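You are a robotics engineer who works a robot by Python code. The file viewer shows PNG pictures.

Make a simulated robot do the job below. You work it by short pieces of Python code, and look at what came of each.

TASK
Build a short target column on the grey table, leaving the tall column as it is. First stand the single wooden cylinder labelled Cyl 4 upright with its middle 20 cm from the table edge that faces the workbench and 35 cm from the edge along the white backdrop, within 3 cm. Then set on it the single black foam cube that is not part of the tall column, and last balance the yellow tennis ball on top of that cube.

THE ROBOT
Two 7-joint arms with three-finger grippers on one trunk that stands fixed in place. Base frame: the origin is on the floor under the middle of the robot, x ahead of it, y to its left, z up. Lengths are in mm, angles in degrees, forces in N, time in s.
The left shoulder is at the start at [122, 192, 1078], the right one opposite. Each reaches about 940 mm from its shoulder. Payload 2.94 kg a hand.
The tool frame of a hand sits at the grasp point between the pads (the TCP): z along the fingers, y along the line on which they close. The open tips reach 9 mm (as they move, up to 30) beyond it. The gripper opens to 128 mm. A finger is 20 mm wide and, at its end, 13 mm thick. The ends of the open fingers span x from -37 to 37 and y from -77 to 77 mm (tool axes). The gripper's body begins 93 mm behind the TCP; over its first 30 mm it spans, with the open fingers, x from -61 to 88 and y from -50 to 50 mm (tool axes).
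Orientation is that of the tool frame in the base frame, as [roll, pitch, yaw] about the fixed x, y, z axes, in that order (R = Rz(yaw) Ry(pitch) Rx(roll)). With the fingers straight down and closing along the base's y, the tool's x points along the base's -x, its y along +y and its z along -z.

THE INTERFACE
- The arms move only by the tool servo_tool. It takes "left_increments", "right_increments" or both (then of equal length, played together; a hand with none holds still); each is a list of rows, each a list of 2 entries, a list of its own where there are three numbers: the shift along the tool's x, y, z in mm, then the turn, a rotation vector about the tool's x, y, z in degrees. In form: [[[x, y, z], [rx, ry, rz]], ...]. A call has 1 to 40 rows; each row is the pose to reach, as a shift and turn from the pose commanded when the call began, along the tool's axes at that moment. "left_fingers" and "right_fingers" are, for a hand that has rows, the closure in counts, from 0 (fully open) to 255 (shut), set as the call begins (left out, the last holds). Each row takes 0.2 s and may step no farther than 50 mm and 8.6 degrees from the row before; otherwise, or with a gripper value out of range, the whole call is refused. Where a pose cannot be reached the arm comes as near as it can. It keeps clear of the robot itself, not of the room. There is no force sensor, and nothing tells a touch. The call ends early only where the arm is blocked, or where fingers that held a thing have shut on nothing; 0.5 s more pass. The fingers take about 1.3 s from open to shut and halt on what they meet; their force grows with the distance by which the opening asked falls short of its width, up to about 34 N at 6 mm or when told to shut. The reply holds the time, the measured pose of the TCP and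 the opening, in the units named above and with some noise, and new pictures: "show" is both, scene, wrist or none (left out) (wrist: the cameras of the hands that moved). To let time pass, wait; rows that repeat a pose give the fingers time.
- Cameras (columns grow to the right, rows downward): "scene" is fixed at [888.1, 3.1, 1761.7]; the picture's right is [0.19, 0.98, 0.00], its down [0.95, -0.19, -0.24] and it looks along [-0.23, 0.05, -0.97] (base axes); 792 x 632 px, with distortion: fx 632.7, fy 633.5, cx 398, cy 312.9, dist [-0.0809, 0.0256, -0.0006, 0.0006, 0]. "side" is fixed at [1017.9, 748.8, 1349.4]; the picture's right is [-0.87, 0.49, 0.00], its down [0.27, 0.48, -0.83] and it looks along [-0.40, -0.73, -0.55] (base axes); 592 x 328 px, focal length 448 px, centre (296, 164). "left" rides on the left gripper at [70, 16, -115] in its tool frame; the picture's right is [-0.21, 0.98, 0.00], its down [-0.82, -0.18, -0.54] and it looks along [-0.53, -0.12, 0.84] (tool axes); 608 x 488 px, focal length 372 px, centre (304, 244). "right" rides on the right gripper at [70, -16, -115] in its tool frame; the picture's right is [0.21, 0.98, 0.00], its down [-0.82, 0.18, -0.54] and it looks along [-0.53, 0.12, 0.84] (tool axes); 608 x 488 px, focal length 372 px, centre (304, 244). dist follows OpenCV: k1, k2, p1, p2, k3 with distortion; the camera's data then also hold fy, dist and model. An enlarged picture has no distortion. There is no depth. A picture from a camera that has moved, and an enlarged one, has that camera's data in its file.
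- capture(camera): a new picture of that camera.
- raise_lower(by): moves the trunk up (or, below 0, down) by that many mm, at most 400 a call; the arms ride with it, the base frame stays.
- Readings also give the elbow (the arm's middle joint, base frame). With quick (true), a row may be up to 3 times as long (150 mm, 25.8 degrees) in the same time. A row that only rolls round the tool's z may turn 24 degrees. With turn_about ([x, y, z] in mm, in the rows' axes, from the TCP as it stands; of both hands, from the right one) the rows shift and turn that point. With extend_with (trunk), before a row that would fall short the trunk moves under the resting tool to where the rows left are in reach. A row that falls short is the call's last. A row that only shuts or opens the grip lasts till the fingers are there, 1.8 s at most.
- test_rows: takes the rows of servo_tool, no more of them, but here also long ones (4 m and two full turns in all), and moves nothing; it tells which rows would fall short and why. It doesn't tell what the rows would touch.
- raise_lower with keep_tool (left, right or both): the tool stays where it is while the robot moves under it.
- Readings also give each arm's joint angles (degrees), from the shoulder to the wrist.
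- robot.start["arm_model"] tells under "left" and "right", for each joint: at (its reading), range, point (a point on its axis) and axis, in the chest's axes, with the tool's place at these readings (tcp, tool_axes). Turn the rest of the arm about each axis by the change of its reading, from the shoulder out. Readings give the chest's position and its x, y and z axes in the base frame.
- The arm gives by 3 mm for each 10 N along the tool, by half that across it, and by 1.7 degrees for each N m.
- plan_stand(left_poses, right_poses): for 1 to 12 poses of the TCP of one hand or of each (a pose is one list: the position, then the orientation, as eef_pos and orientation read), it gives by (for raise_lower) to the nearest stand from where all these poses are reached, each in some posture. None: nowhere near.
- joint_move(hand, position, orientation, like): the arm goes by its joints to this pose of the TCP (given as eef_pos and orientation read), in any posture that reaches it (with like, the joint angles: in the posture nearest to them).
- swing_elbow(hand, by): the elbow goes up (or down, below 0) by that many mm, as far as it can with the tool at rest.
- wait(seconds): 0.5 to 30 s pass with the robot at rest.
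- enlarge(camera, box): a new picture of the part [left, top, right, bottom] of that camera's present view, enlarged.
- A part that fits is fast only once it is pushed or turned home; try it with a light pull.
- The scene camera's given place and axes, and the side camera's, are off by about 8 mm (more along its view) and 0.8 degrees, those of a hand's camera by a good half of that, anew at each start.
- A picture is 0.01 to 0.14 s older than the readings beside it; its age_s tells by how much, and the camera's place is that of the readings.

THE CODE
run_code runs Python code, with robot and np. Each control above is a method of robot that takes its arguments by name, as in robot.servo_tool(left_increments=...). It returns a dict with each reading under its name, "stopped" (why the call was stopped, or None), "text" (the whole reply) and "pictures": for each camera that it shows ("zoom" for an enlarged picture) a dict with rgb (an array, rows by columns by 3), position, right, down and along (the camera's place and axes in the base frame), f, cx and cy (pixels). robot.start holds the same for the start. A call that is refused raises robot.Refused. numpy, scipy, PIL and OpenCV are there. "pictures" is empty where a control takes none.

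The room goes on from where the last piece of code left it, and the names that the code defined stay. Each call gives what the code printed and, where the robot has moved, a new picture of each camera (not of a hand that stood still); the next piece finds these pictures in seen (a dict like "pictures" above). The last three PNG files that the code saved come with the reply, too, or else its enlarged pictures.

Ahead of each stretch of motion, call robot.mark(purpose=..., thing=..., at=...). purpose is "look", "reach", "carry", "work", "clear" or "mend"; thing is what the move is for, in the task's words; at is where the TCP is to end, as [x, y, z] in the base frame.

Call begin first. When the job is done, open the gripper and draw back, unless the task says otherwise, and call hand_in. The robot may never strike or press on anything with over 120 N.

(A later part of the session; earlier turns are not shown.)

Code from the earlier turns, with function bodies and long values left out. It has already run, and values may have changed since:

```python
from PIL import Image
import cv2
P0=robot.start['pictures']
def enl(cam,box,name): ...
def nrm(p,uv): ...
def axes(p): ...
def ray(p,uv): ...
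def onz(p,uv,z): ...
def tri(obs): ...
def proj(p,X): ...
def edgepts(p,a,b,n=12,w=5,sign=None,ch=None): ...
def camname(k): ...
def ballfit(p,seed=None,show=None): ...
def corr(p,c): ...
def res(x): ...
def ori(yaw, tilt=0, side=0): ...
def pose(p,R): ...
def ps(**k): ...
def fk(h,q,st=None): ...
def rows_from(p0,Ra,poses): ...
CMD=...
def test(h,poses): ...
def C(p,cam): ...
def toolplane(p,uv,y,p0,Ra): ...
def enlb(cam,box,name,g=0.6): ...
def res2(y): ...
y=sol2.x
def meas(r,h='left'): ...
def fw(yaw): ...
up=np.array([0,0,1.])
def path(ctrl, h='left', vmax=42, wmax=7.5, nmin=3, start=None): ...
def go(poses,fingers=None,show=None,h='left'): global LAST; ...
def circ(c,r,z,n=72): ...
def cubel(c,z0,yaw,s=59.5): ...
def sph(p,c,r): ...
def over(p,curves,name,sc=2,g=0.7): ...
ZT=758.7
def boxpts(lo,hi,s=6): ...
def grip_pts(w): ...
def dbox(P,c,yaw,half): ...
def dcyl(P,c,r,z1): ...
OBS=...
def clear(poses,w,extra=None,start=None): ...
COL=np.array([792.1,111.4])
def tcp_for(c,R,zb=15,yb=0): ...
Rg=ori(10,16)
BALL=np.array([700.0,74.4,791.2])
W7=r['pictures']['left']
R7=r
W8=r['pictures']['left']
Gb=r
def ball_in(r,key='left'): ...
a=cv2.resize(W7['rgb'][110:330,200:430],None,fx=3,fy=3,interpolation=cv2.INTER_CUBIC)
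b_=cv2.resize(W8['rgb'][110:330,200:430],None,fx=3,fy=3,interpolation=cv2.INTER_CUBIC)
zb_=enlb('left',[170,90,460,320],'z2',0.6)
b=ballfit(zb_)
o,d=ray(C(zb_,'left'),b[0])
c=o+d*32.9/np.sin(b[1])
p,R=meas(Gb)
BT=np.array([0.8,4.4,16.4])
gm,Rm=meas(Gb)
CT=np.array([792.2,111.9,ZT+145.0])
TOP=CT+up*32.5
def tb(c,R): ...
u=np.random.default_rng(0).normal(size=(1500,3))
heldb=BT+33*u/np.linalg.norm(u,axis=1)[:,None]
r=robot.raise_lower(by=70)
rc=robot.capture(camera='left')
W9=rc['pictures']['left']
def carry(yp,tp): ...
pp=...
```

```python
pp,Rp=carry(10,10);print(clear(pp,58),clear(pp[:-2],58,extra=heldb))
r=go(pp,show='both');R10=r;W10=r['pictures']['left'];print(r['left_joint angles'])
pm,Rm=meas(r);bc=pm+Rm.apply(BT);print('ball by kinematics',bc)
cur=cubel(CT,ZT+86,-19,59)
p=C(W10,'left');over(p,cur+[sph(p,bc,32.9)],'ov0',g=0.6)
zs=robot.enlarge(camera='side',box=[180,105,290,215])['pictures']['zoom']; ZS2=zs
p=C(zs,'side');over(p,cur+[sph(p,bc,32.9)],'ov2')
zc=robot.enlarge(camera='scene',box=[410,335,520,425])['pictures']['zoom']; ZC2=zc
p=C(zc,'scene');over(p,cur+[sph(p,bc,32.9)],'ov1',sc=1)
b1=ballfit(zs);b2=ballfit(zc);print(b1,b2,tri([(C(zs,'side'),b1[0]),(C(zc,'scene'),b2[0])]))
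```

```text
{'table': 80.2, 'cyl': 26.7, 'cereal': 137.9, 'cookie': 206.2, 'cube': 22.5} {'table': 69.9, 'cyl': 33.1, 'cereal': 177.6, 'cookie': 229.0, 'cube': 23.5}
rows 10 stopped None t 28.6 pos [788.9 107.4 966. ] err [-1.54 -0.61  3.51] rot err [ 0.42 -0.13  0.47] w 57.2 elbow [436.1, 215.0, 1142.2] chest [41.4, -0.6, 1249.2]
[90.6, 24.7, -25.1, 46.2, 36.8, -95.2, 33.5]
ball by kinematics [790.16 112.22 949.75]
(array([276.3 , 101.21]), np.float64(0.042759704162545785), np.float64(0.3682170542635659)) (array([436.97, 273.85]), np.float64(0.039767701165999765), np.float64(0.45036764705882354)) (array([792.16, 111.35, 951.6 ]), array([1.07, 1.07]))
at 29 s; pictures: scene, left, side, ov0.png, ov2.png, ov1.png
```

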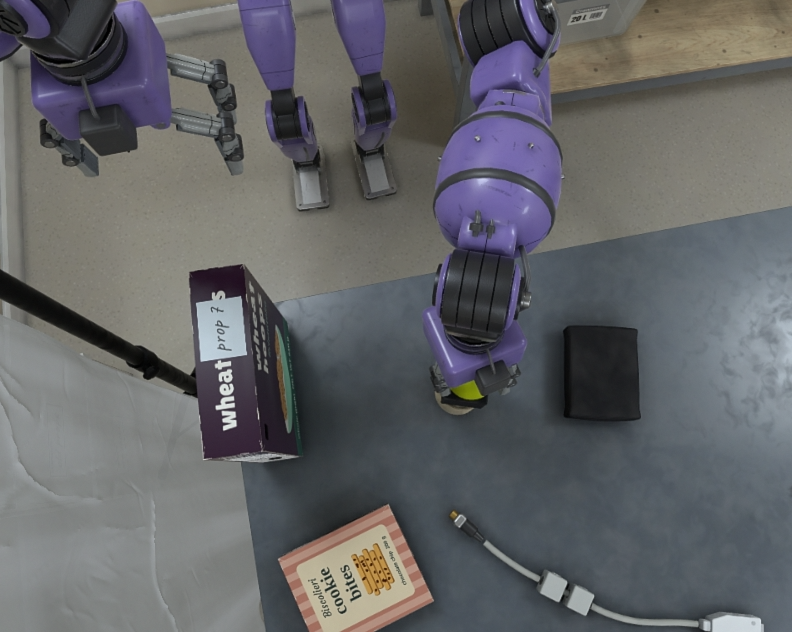

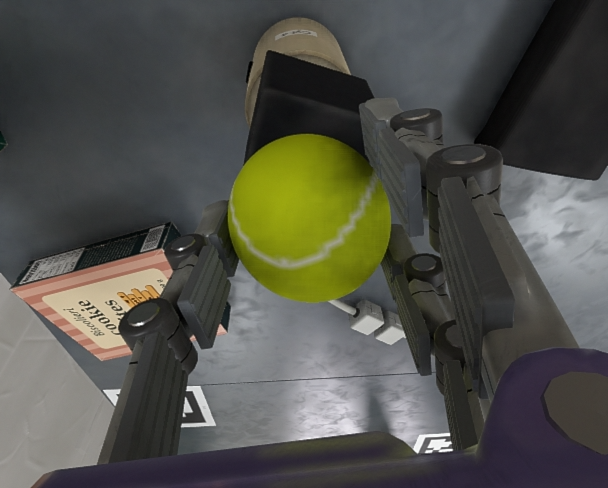

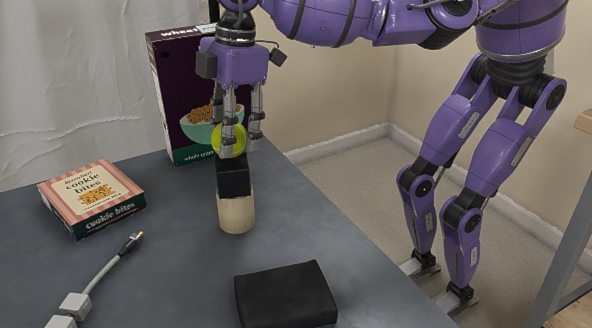

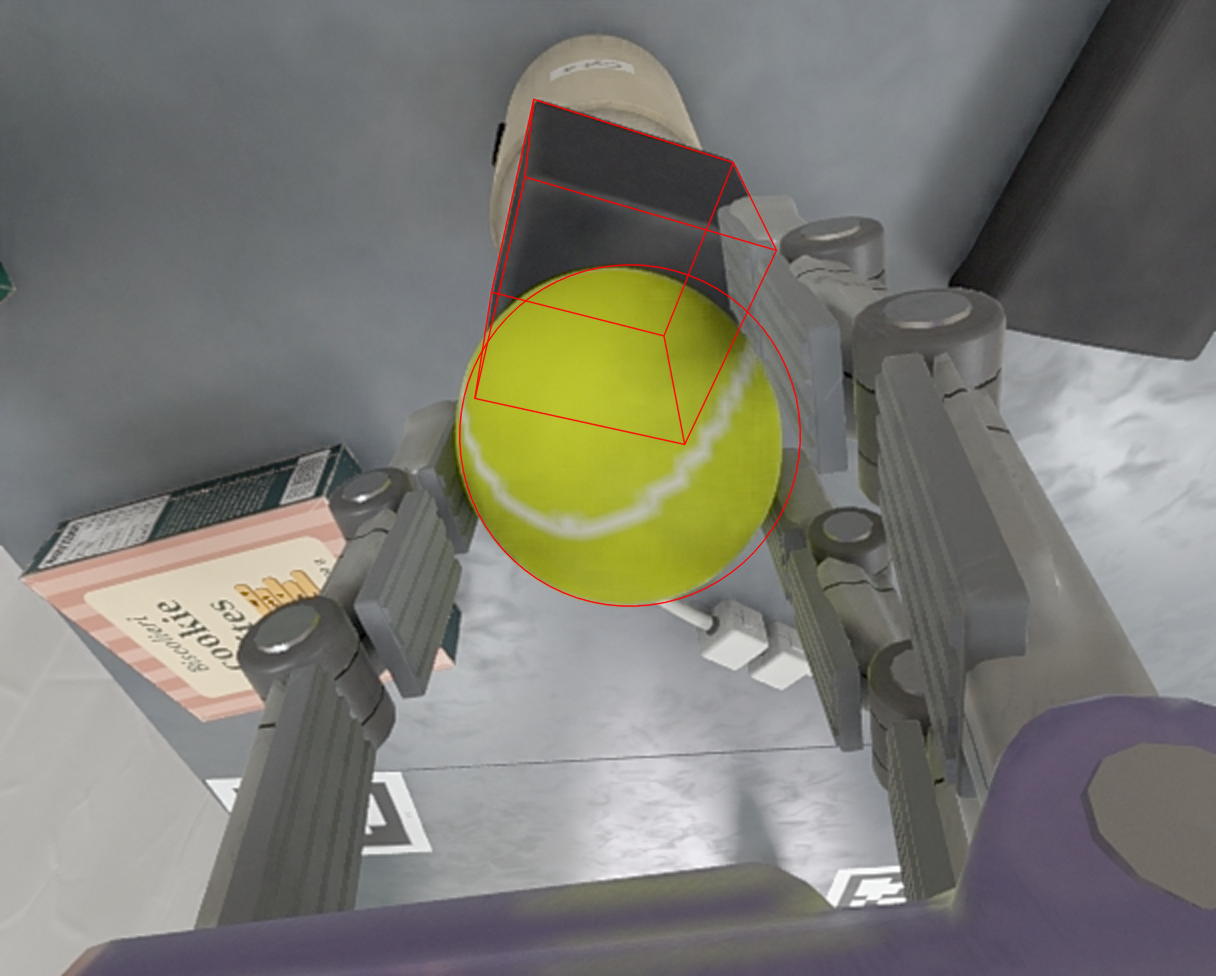

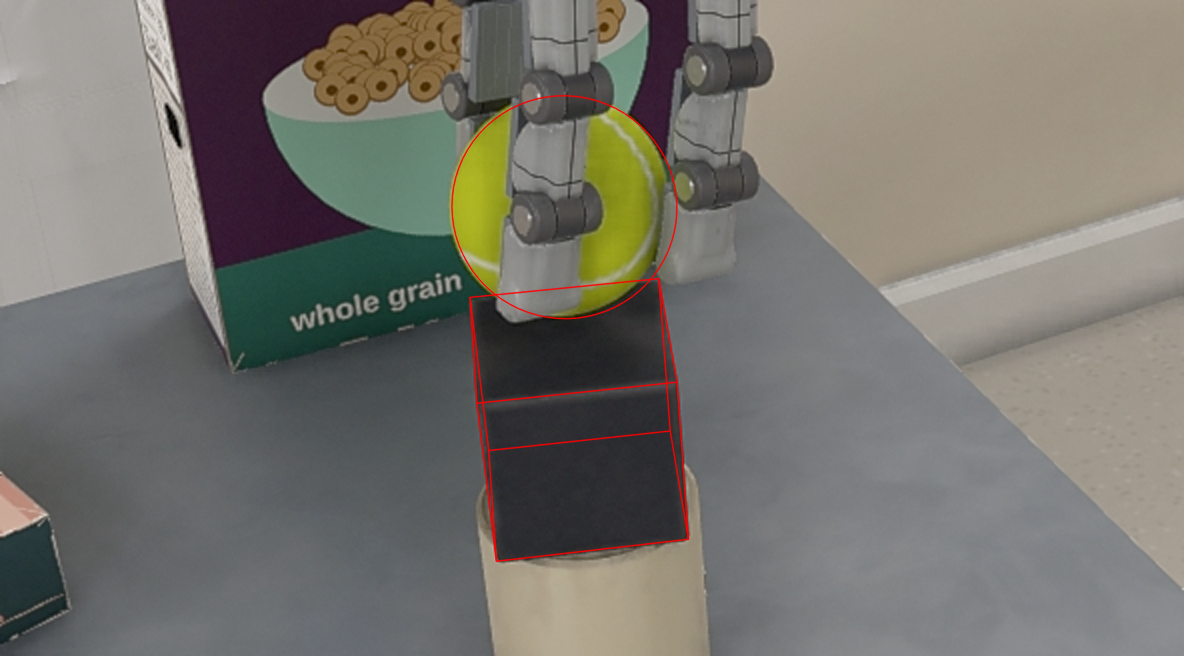

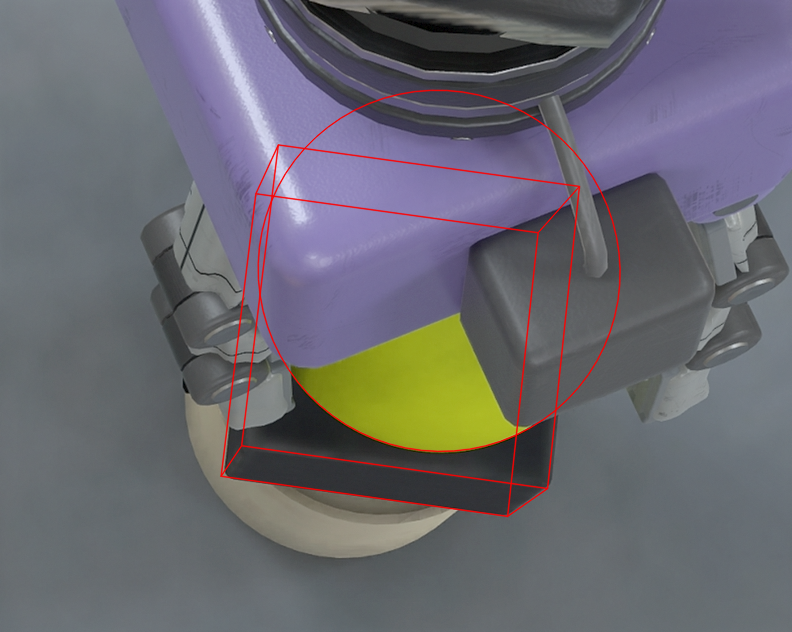

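```python
zA=robot.enlarge(camera='side',box=[195,118,265,178])['pictures']['zoom']
r=go(path([(CMD['left'][0]+np.array([2.0,0.8,-14.5]),Rp)],vmax=5),show='both');R11=r;W11=r['pictures']['left']
pm,Rm=meas(r);BT=np.array([0.8,3.6,16.4]);bc=pm+Rm.apply(BT);print('ball by kinematics',bc)
for rr in (R7,Gb,R10,R11):
    W=rr['pictures']['left'];p_,R_=meas(rr);print(R_.inv().apply(W['position']-p_),R_.inv().apply(W['along'])*100,W['position'])
p=C(W11,'left');over(p,cur+[sph(p,bc,32.9)],'ov0',g=0.6)
zB=robot.enlarge(camera='side',box=[195,118,265,178])['pictures']['zoom']
p=C(zB,'side');over(p,cur+[sph(p,TOP,32.9)],'ov2')
def shift(A,B,box,m=12):
    l,t,r_,b=box;a=A['rgb'][t:b,l:r_].astype(np.float32);s=B['rgb'][max(t-m,0):b+m,max(l-m,0):r_+m].astype(np.float32)
    c=cv2.matchTemplate(s,a,cv2.TM_CCOEFF_NORMED);j,i=np.unravel_index(c.argmax(),c.shape)
    f=lambda v:(v[0]-v[2])/(2*(v[0]-2*v[1]+v[2])) if len(v)==3 else 0
    return np.array([i+f(c[j,max(i-1,0):i+2])-min(m,l),j+f(c[max(j-1,0):j+2,i])-min(m,t),c.max()])
print('seam in hand',shift(W10,W11,(245,225,360,280)),shift(W8,W11,(245,225,360,280)))
a=cv2.resize(W10['rgb'][110:330,200:430],None,fx=3,fy=3,interpolation=cv2.INTER_CUBIC);b_=cv2.resize(W11['rgb'][110:330,200:430],None,fx=3,fy=3,interpolation=cv2.INTER_CUBIC)
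Image.fromarray(np.hstack([a,b_])).save('cmp.png')
```

```text
rows 4 stopped None t 29.7 pos [791.5 107.9 951.6] err [-0.94 -0.91  3.61] rot err [ 0.46 -0.32  0.37] w 57.8 elbow [433.7, 212.8, 1138.6] chest [41.0, -0.7, 1249.3]
ball by kinematics [792.97 111.94 935.35]
[  70.47   18.36 -113.66] [-53.03 -11.66  83.97] [597.1  71.2 897.4]
[  70.47   18.36 -113.66] [-53.01 -11.66  83.99] [597.2  71.2 897. ]
[  69.57   16.26 -113.91] [-52.85 -11.71  84.08] [ 698.9  106.6 1065.9]
[  70.71   16.59 -114.43] [-52.69 -11.61  84.2 ] [ 699.9  107.3 1051.5]
seam in hand [0.18 0.68 0.99] [0.28 0.88 0.93]
at 30 s; pictures: scene, left, side, ov0.png, ov2.png, cmp.png
```

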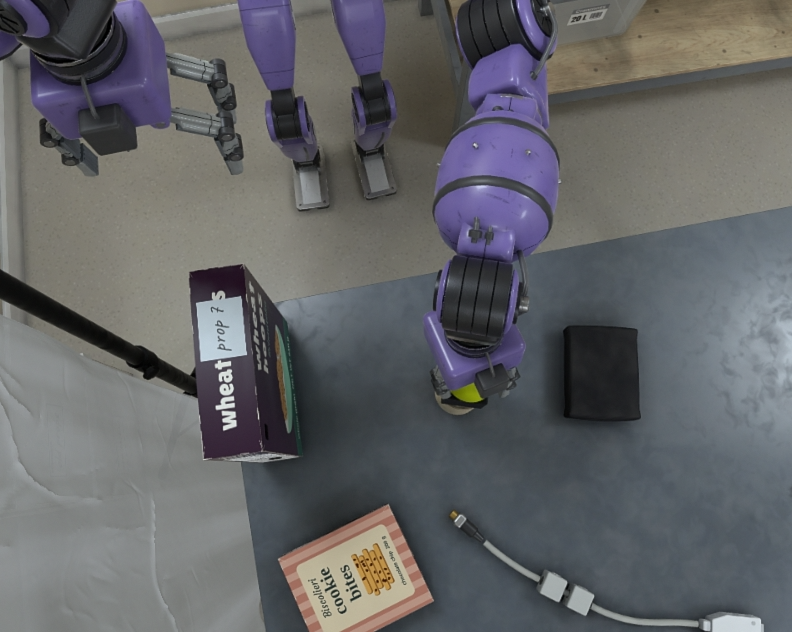

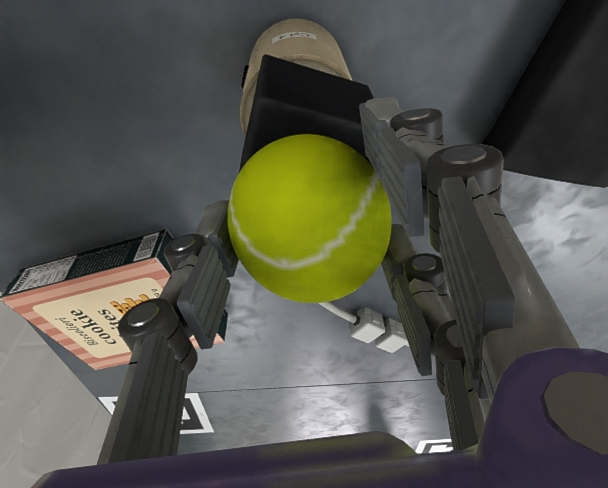

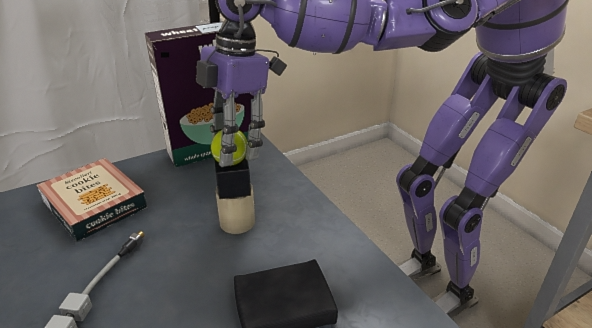

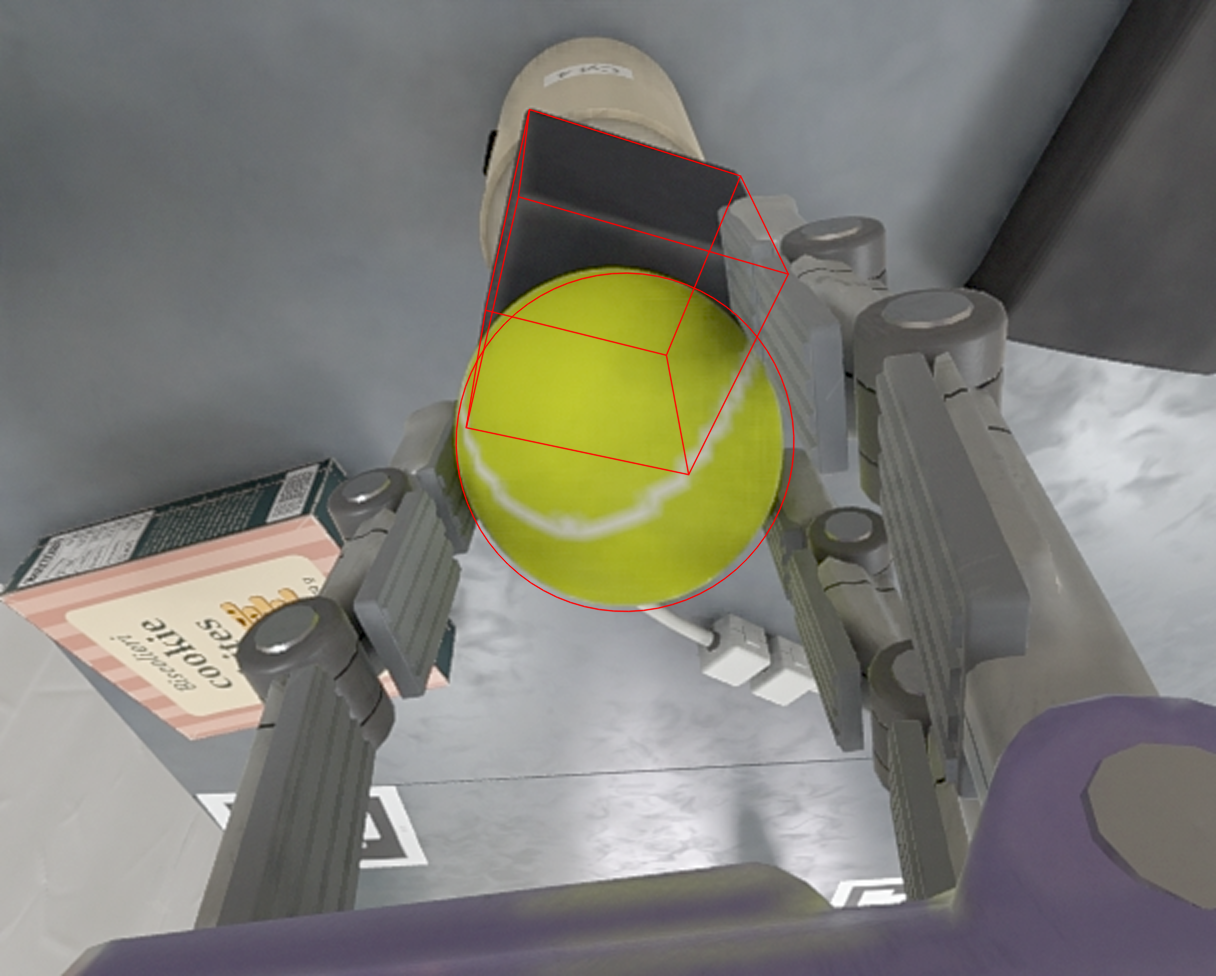

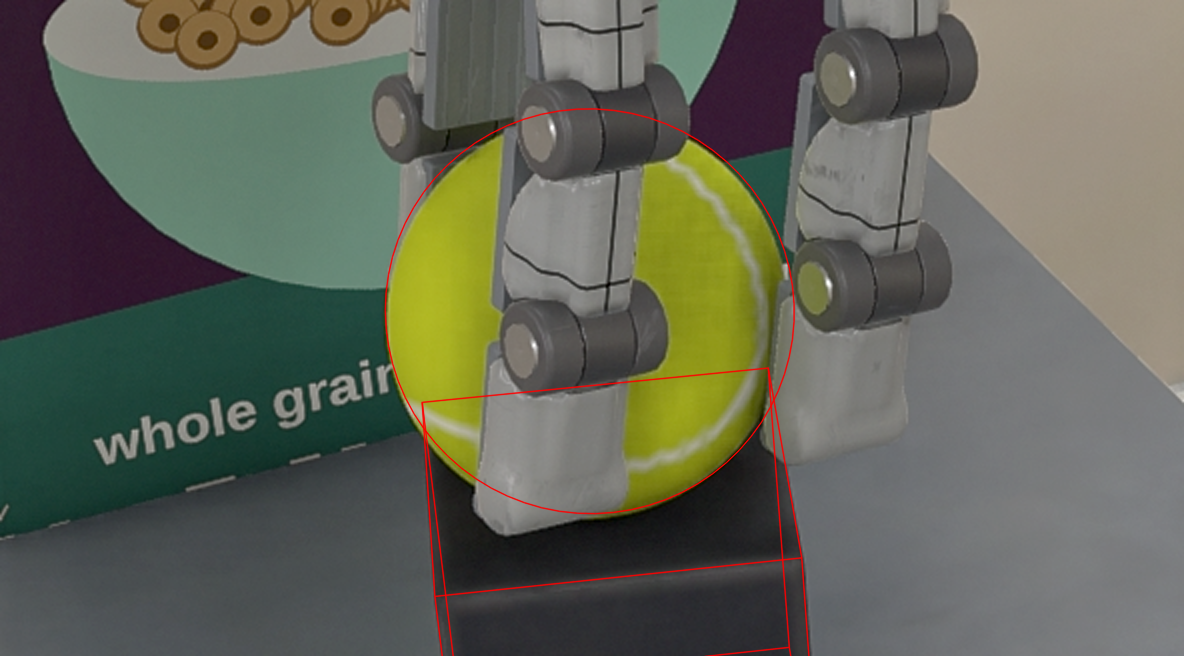

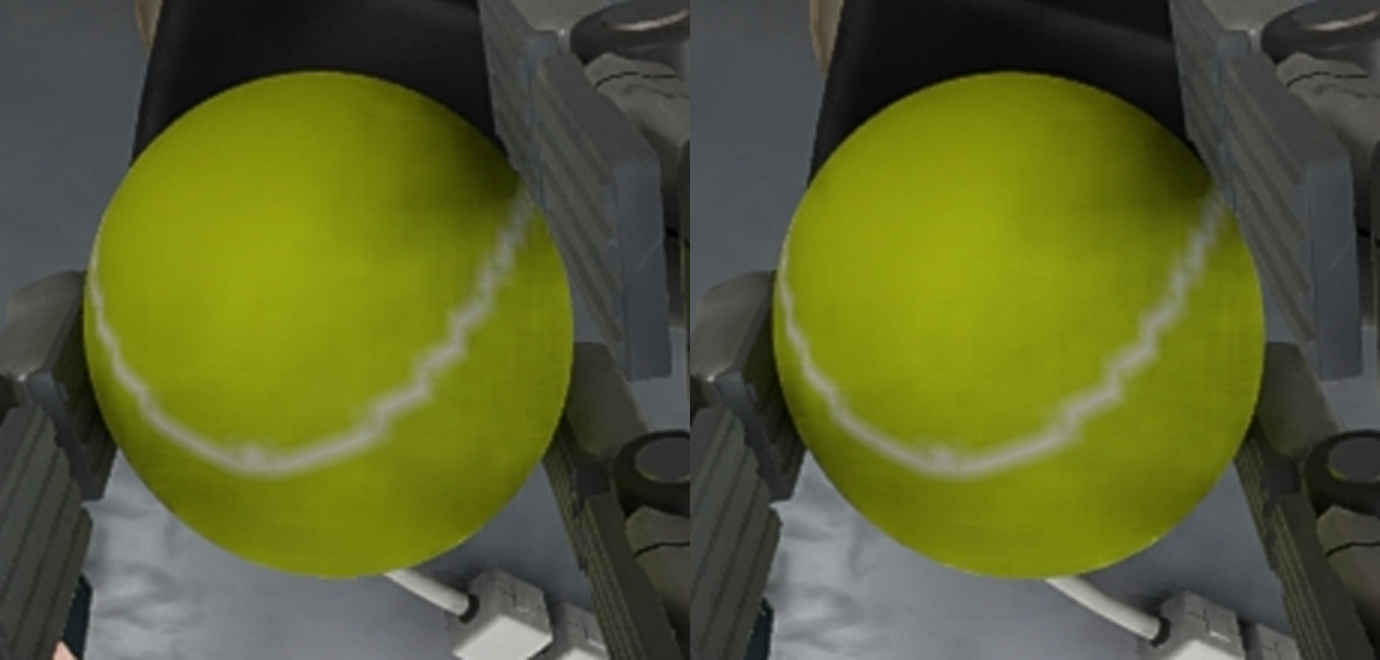

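```python
ret=tb(TOP,Rp)+up*95-fw(10)*120
robot.mark(purpose='clear',thing='yellow tennis ball',at=[float(v) for v in ret])
r=go([CMD['left']],fingers=132,show='wrist');W12=r['pictures']['left'];print(shift(W11,W12,(245,225,360,280)))
r=go([CMD['left']],fingers=125,show='wrist');W13=r['pictures']['left'];print(shift(W11,W13,(245,225,360,280)))
for i in range(2):
    rc=robot.capture(camera='left');print(rc.get('clock'),shift(W13,rc['pictures']['left'],(245,225,360,280)))
_=enlb('side',[195,118,265,178],'z1',0.8)
```

```text
rows 1 stopped None t 30.5 pos [792.  108.7 951. ] err [-0.44 -0.11  3.01] rot err [ 0.44 -0.23  0.37] w 61.2 elbow [434.6, 214.3, 1137.3] chest [41.6, -0.5, 1249.2]
[-2.1   6.24  0.97]
rows 1 stopped None t 30.9 pos [791.6 107.9 951. ] err [-0.84 -0.91  3.01] rot err [ 0.44 -0.23  0.37] w 65.2 elbow [434.6, 214.3, 1137.3] chest [41.5, -0.6, 1249.2]
[-1.85  5.28  0.96]
None [0. 0. 1.]
None [ 0. -0.  1.]
at 31 s; pictures: scene, left, side, z1.png
```

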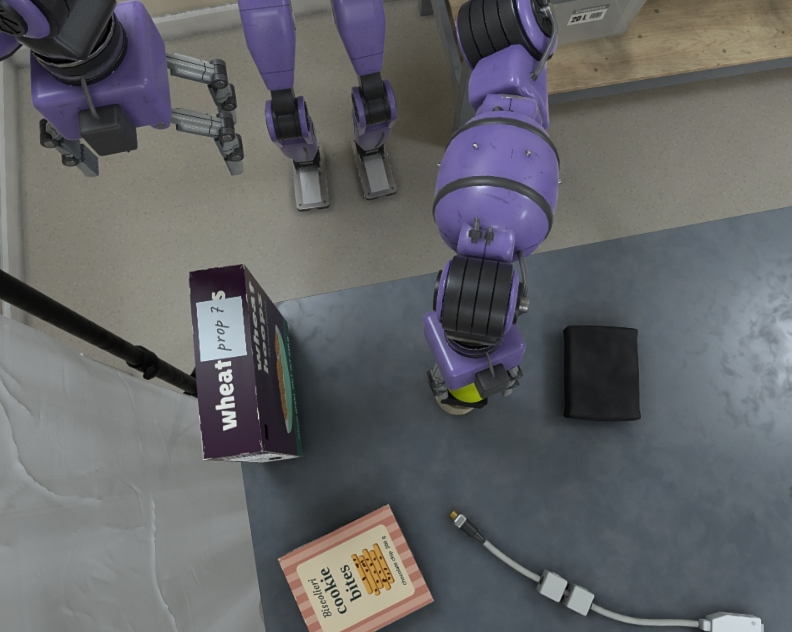

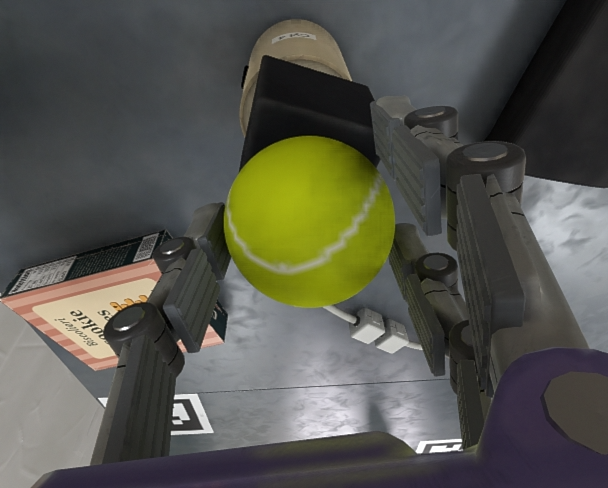

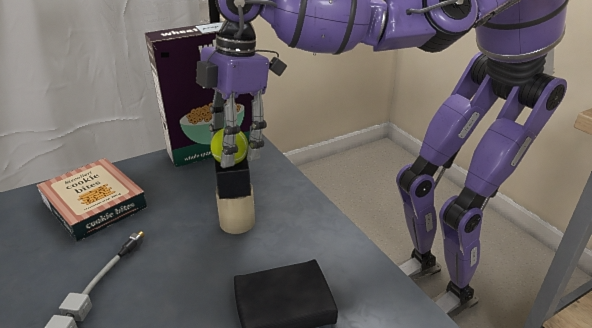

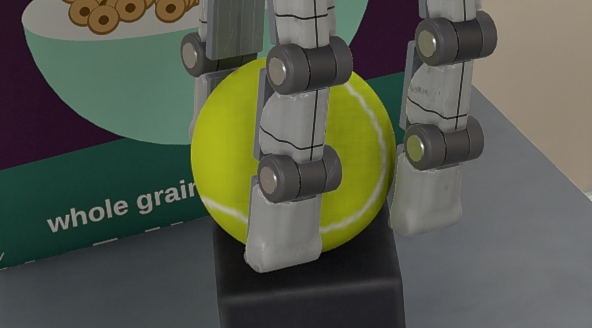

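```python
r=robot.wait(seconds=1.0);W14=robot.capture(camera='left')['pictures']['left'];print(r['clock'],r['left_grip_width'],shift(W13,W14,(245,230,360,285)),'cube',shift(W13,W14,(245,30,360,110)))
```

```text
31.9 65.2 [-0.54 -0.13  1.  ] cube [-0.12 -0.18  1.  ]
at 32 s; pictures: scene, side
```

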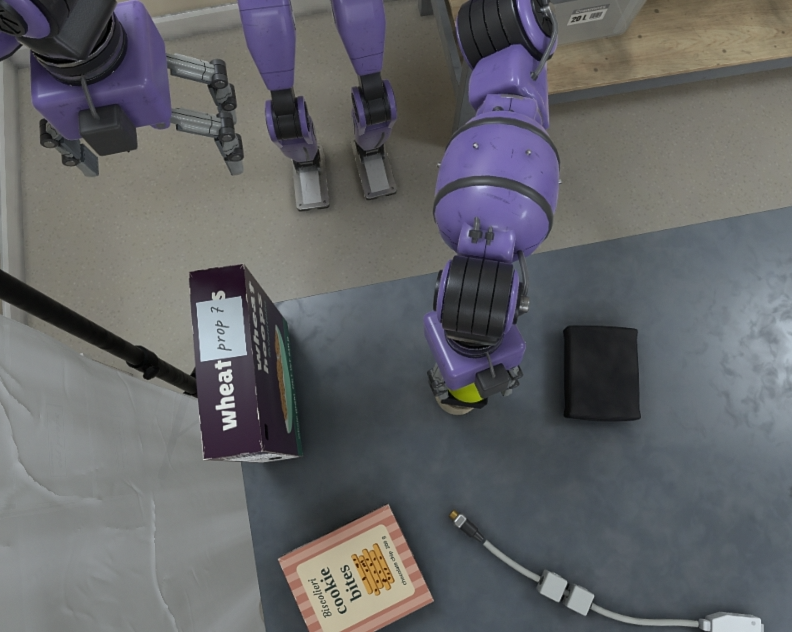

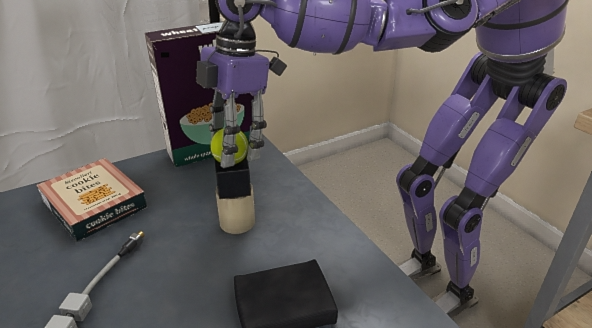

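```python
r=go([CMD['left']],fingers=0,show='wrist');W15=r['pictures']['left'];print(shift(W14,W15,(245,230,360,285)),'cube',shift(W14,W15,(245,30,360,110)))
OBS['ball']=lambda P:np.linalg.norm(P-TOP,axis=1)-33
c0=CMD['left'][0]
p5=path([(c0+up*55-fw(10)*30,ori(10,14)),(c0+up*95-fw(10)*85,ori(10,20)),(np.array([610,125,1065.]),ori(10,30))],vmax=36)
print(len(p5),clear(p5,128),test('left',p5))
```

```text
rows 1 stopped None t 32.9 pos [791.6 108.  951.3] err [-0.84 -0.81  3.31] rot err [ 0.46 -0.32  0.37] w 128.1 elbow [434.6, 214.3, 1137.3] chest [41.4, -0.6, 1249.2]
[-0.03 -0.06  0.94] cube [-0.02  0.02  1.  ]
9 {'table': 177.2, 'cyl': 98.9, 'cereal': 145.3, 'cookie': 197.6, 'cube': 41.6, 'ball': 30.4} every row is in reach
at 33 s; pictures: scene, left, side
```

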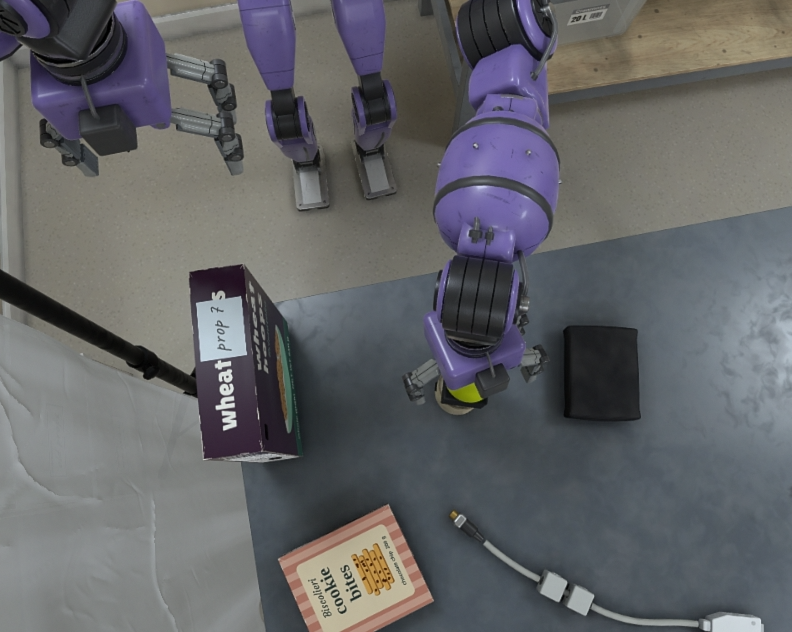

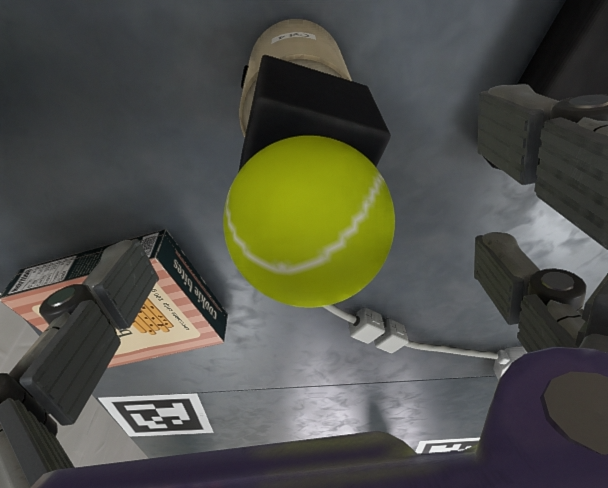

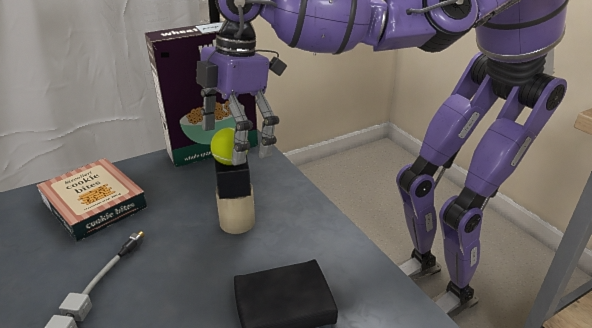

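```python
robot.mark(purpose='clear',thing='yellow tennis ball',at=[610.,125.,1065.])
r=go(p5,show='both');W16=r['pictures']['left']
def ballnow():
    zs=robot.enlarge(camera='side',box=[170,115,300,240])['pictures']['zoom'];zc=robot.enlarge(camera='scene',box=[410,335,520,425])['pictures']['zoom']
    return onz(C(zc,'scene'),ballfit(zc)[0],TOP[2]),zs,zc
a,zs,zc=ballnow();robot.wait(seconds=3);b,zs2,zc2=ballnow();print(a,b,shift(zc,zc2,(300,130,590,420)))
print('from near edge',COL[0]-y[25] if hasattr(y,'__len__') else COL[0]-591.06,'from backdrop edge',COL[1]+239.89)
over(C(zs2,'side'),[circ(COL,34.8,ZT+1)],'fin')
now=robot.capture(camera='scene')['pictures']['scene']['rgb']
Image.fromarray(np.hstack([P0['scene']['rgb'],now])).save('ba.png')
_=enlb('left',[130,200,470,470],'tall2',0.9)
```

```text
rows 9 stopped None t 35.3 pos [ 609.1  124.2 1066.6] err [-0.9 -0.8  1.6] rot err [ 0.33 -0.35  0.45] w 128.1 elbow [376.7, 394.2, 1141.1] chest [41.4, -0.5, 1249.6]
[792.41 111.7  936.2 ] [792.41 111.69 936.2 ] [ 0. -0.  1.]
from near edge 201.04018200858786 from backdrop edge 351.28999999999996
at 38 s; pictures: scene, left, side, fin.png, ba.png, tall2.png
```

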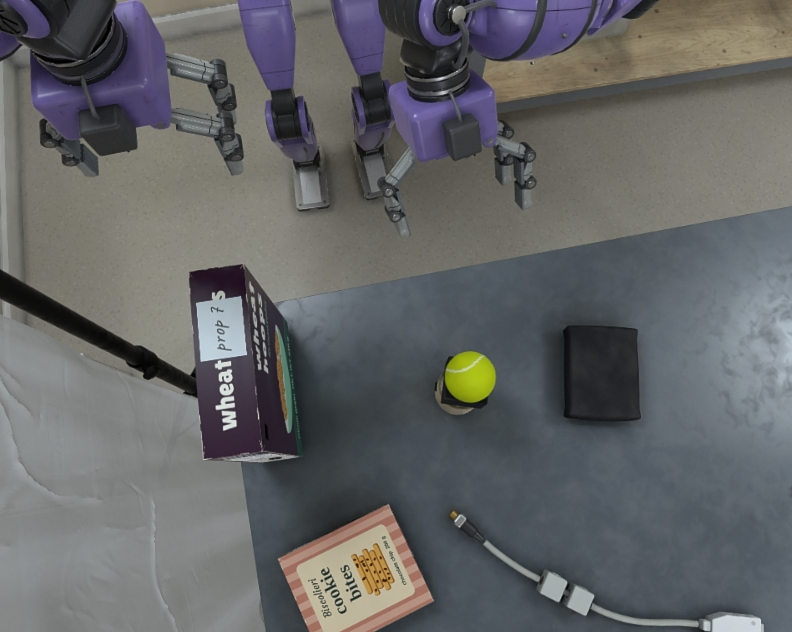

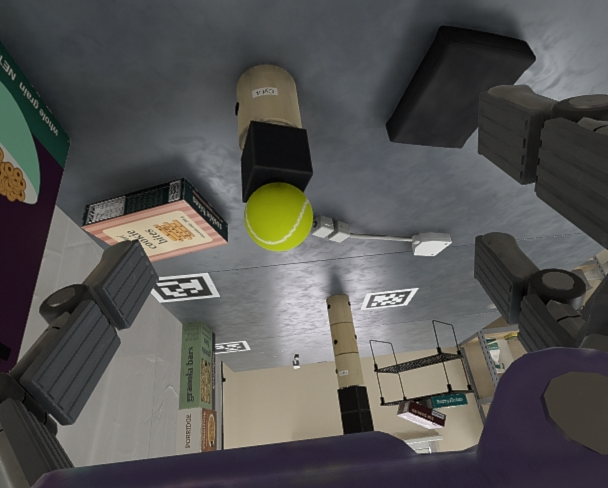

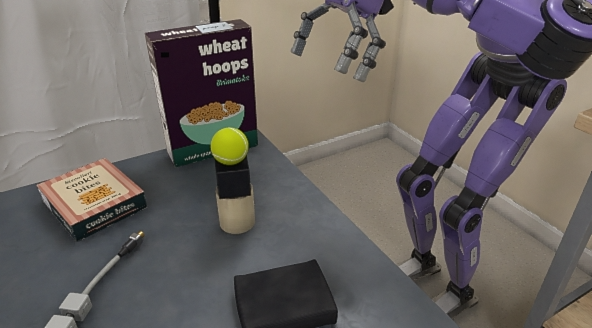

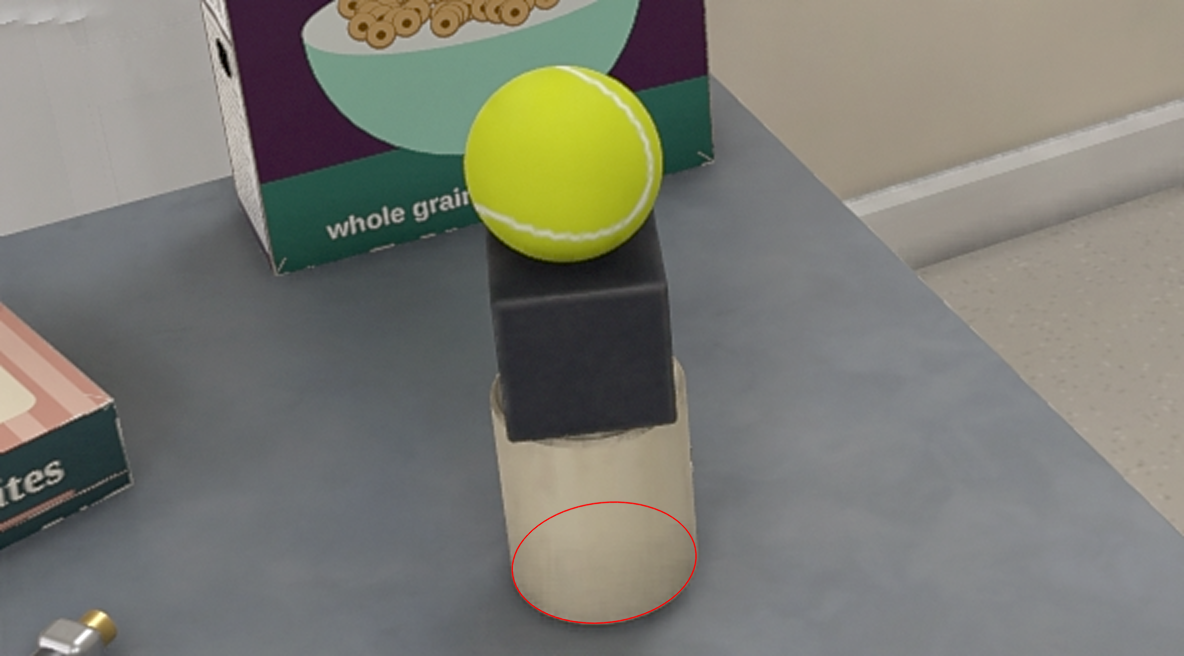

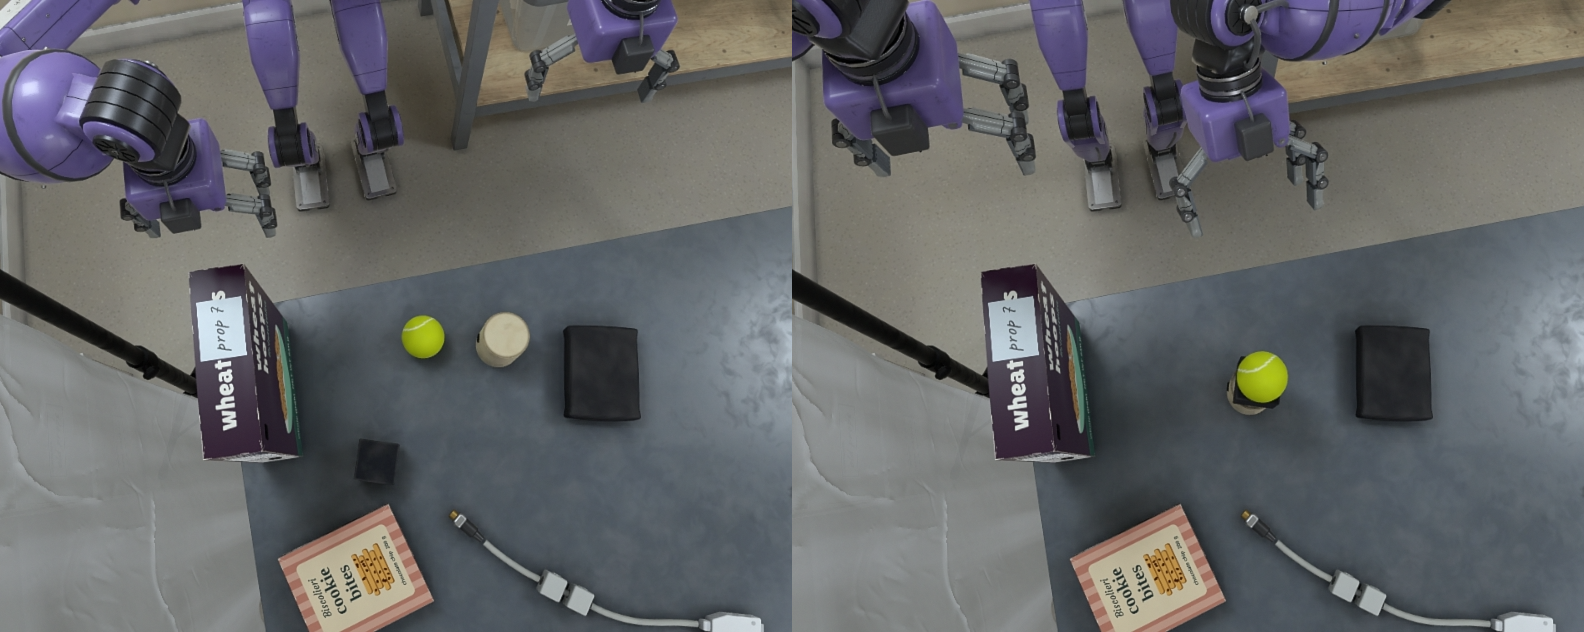

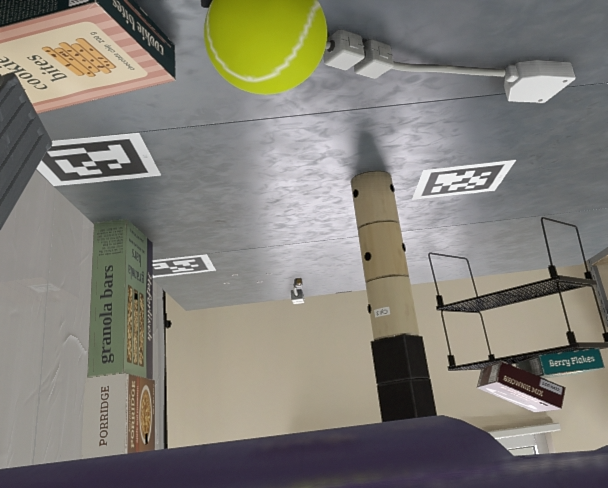

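Request:
hand_in()

```text
Handed in.
```

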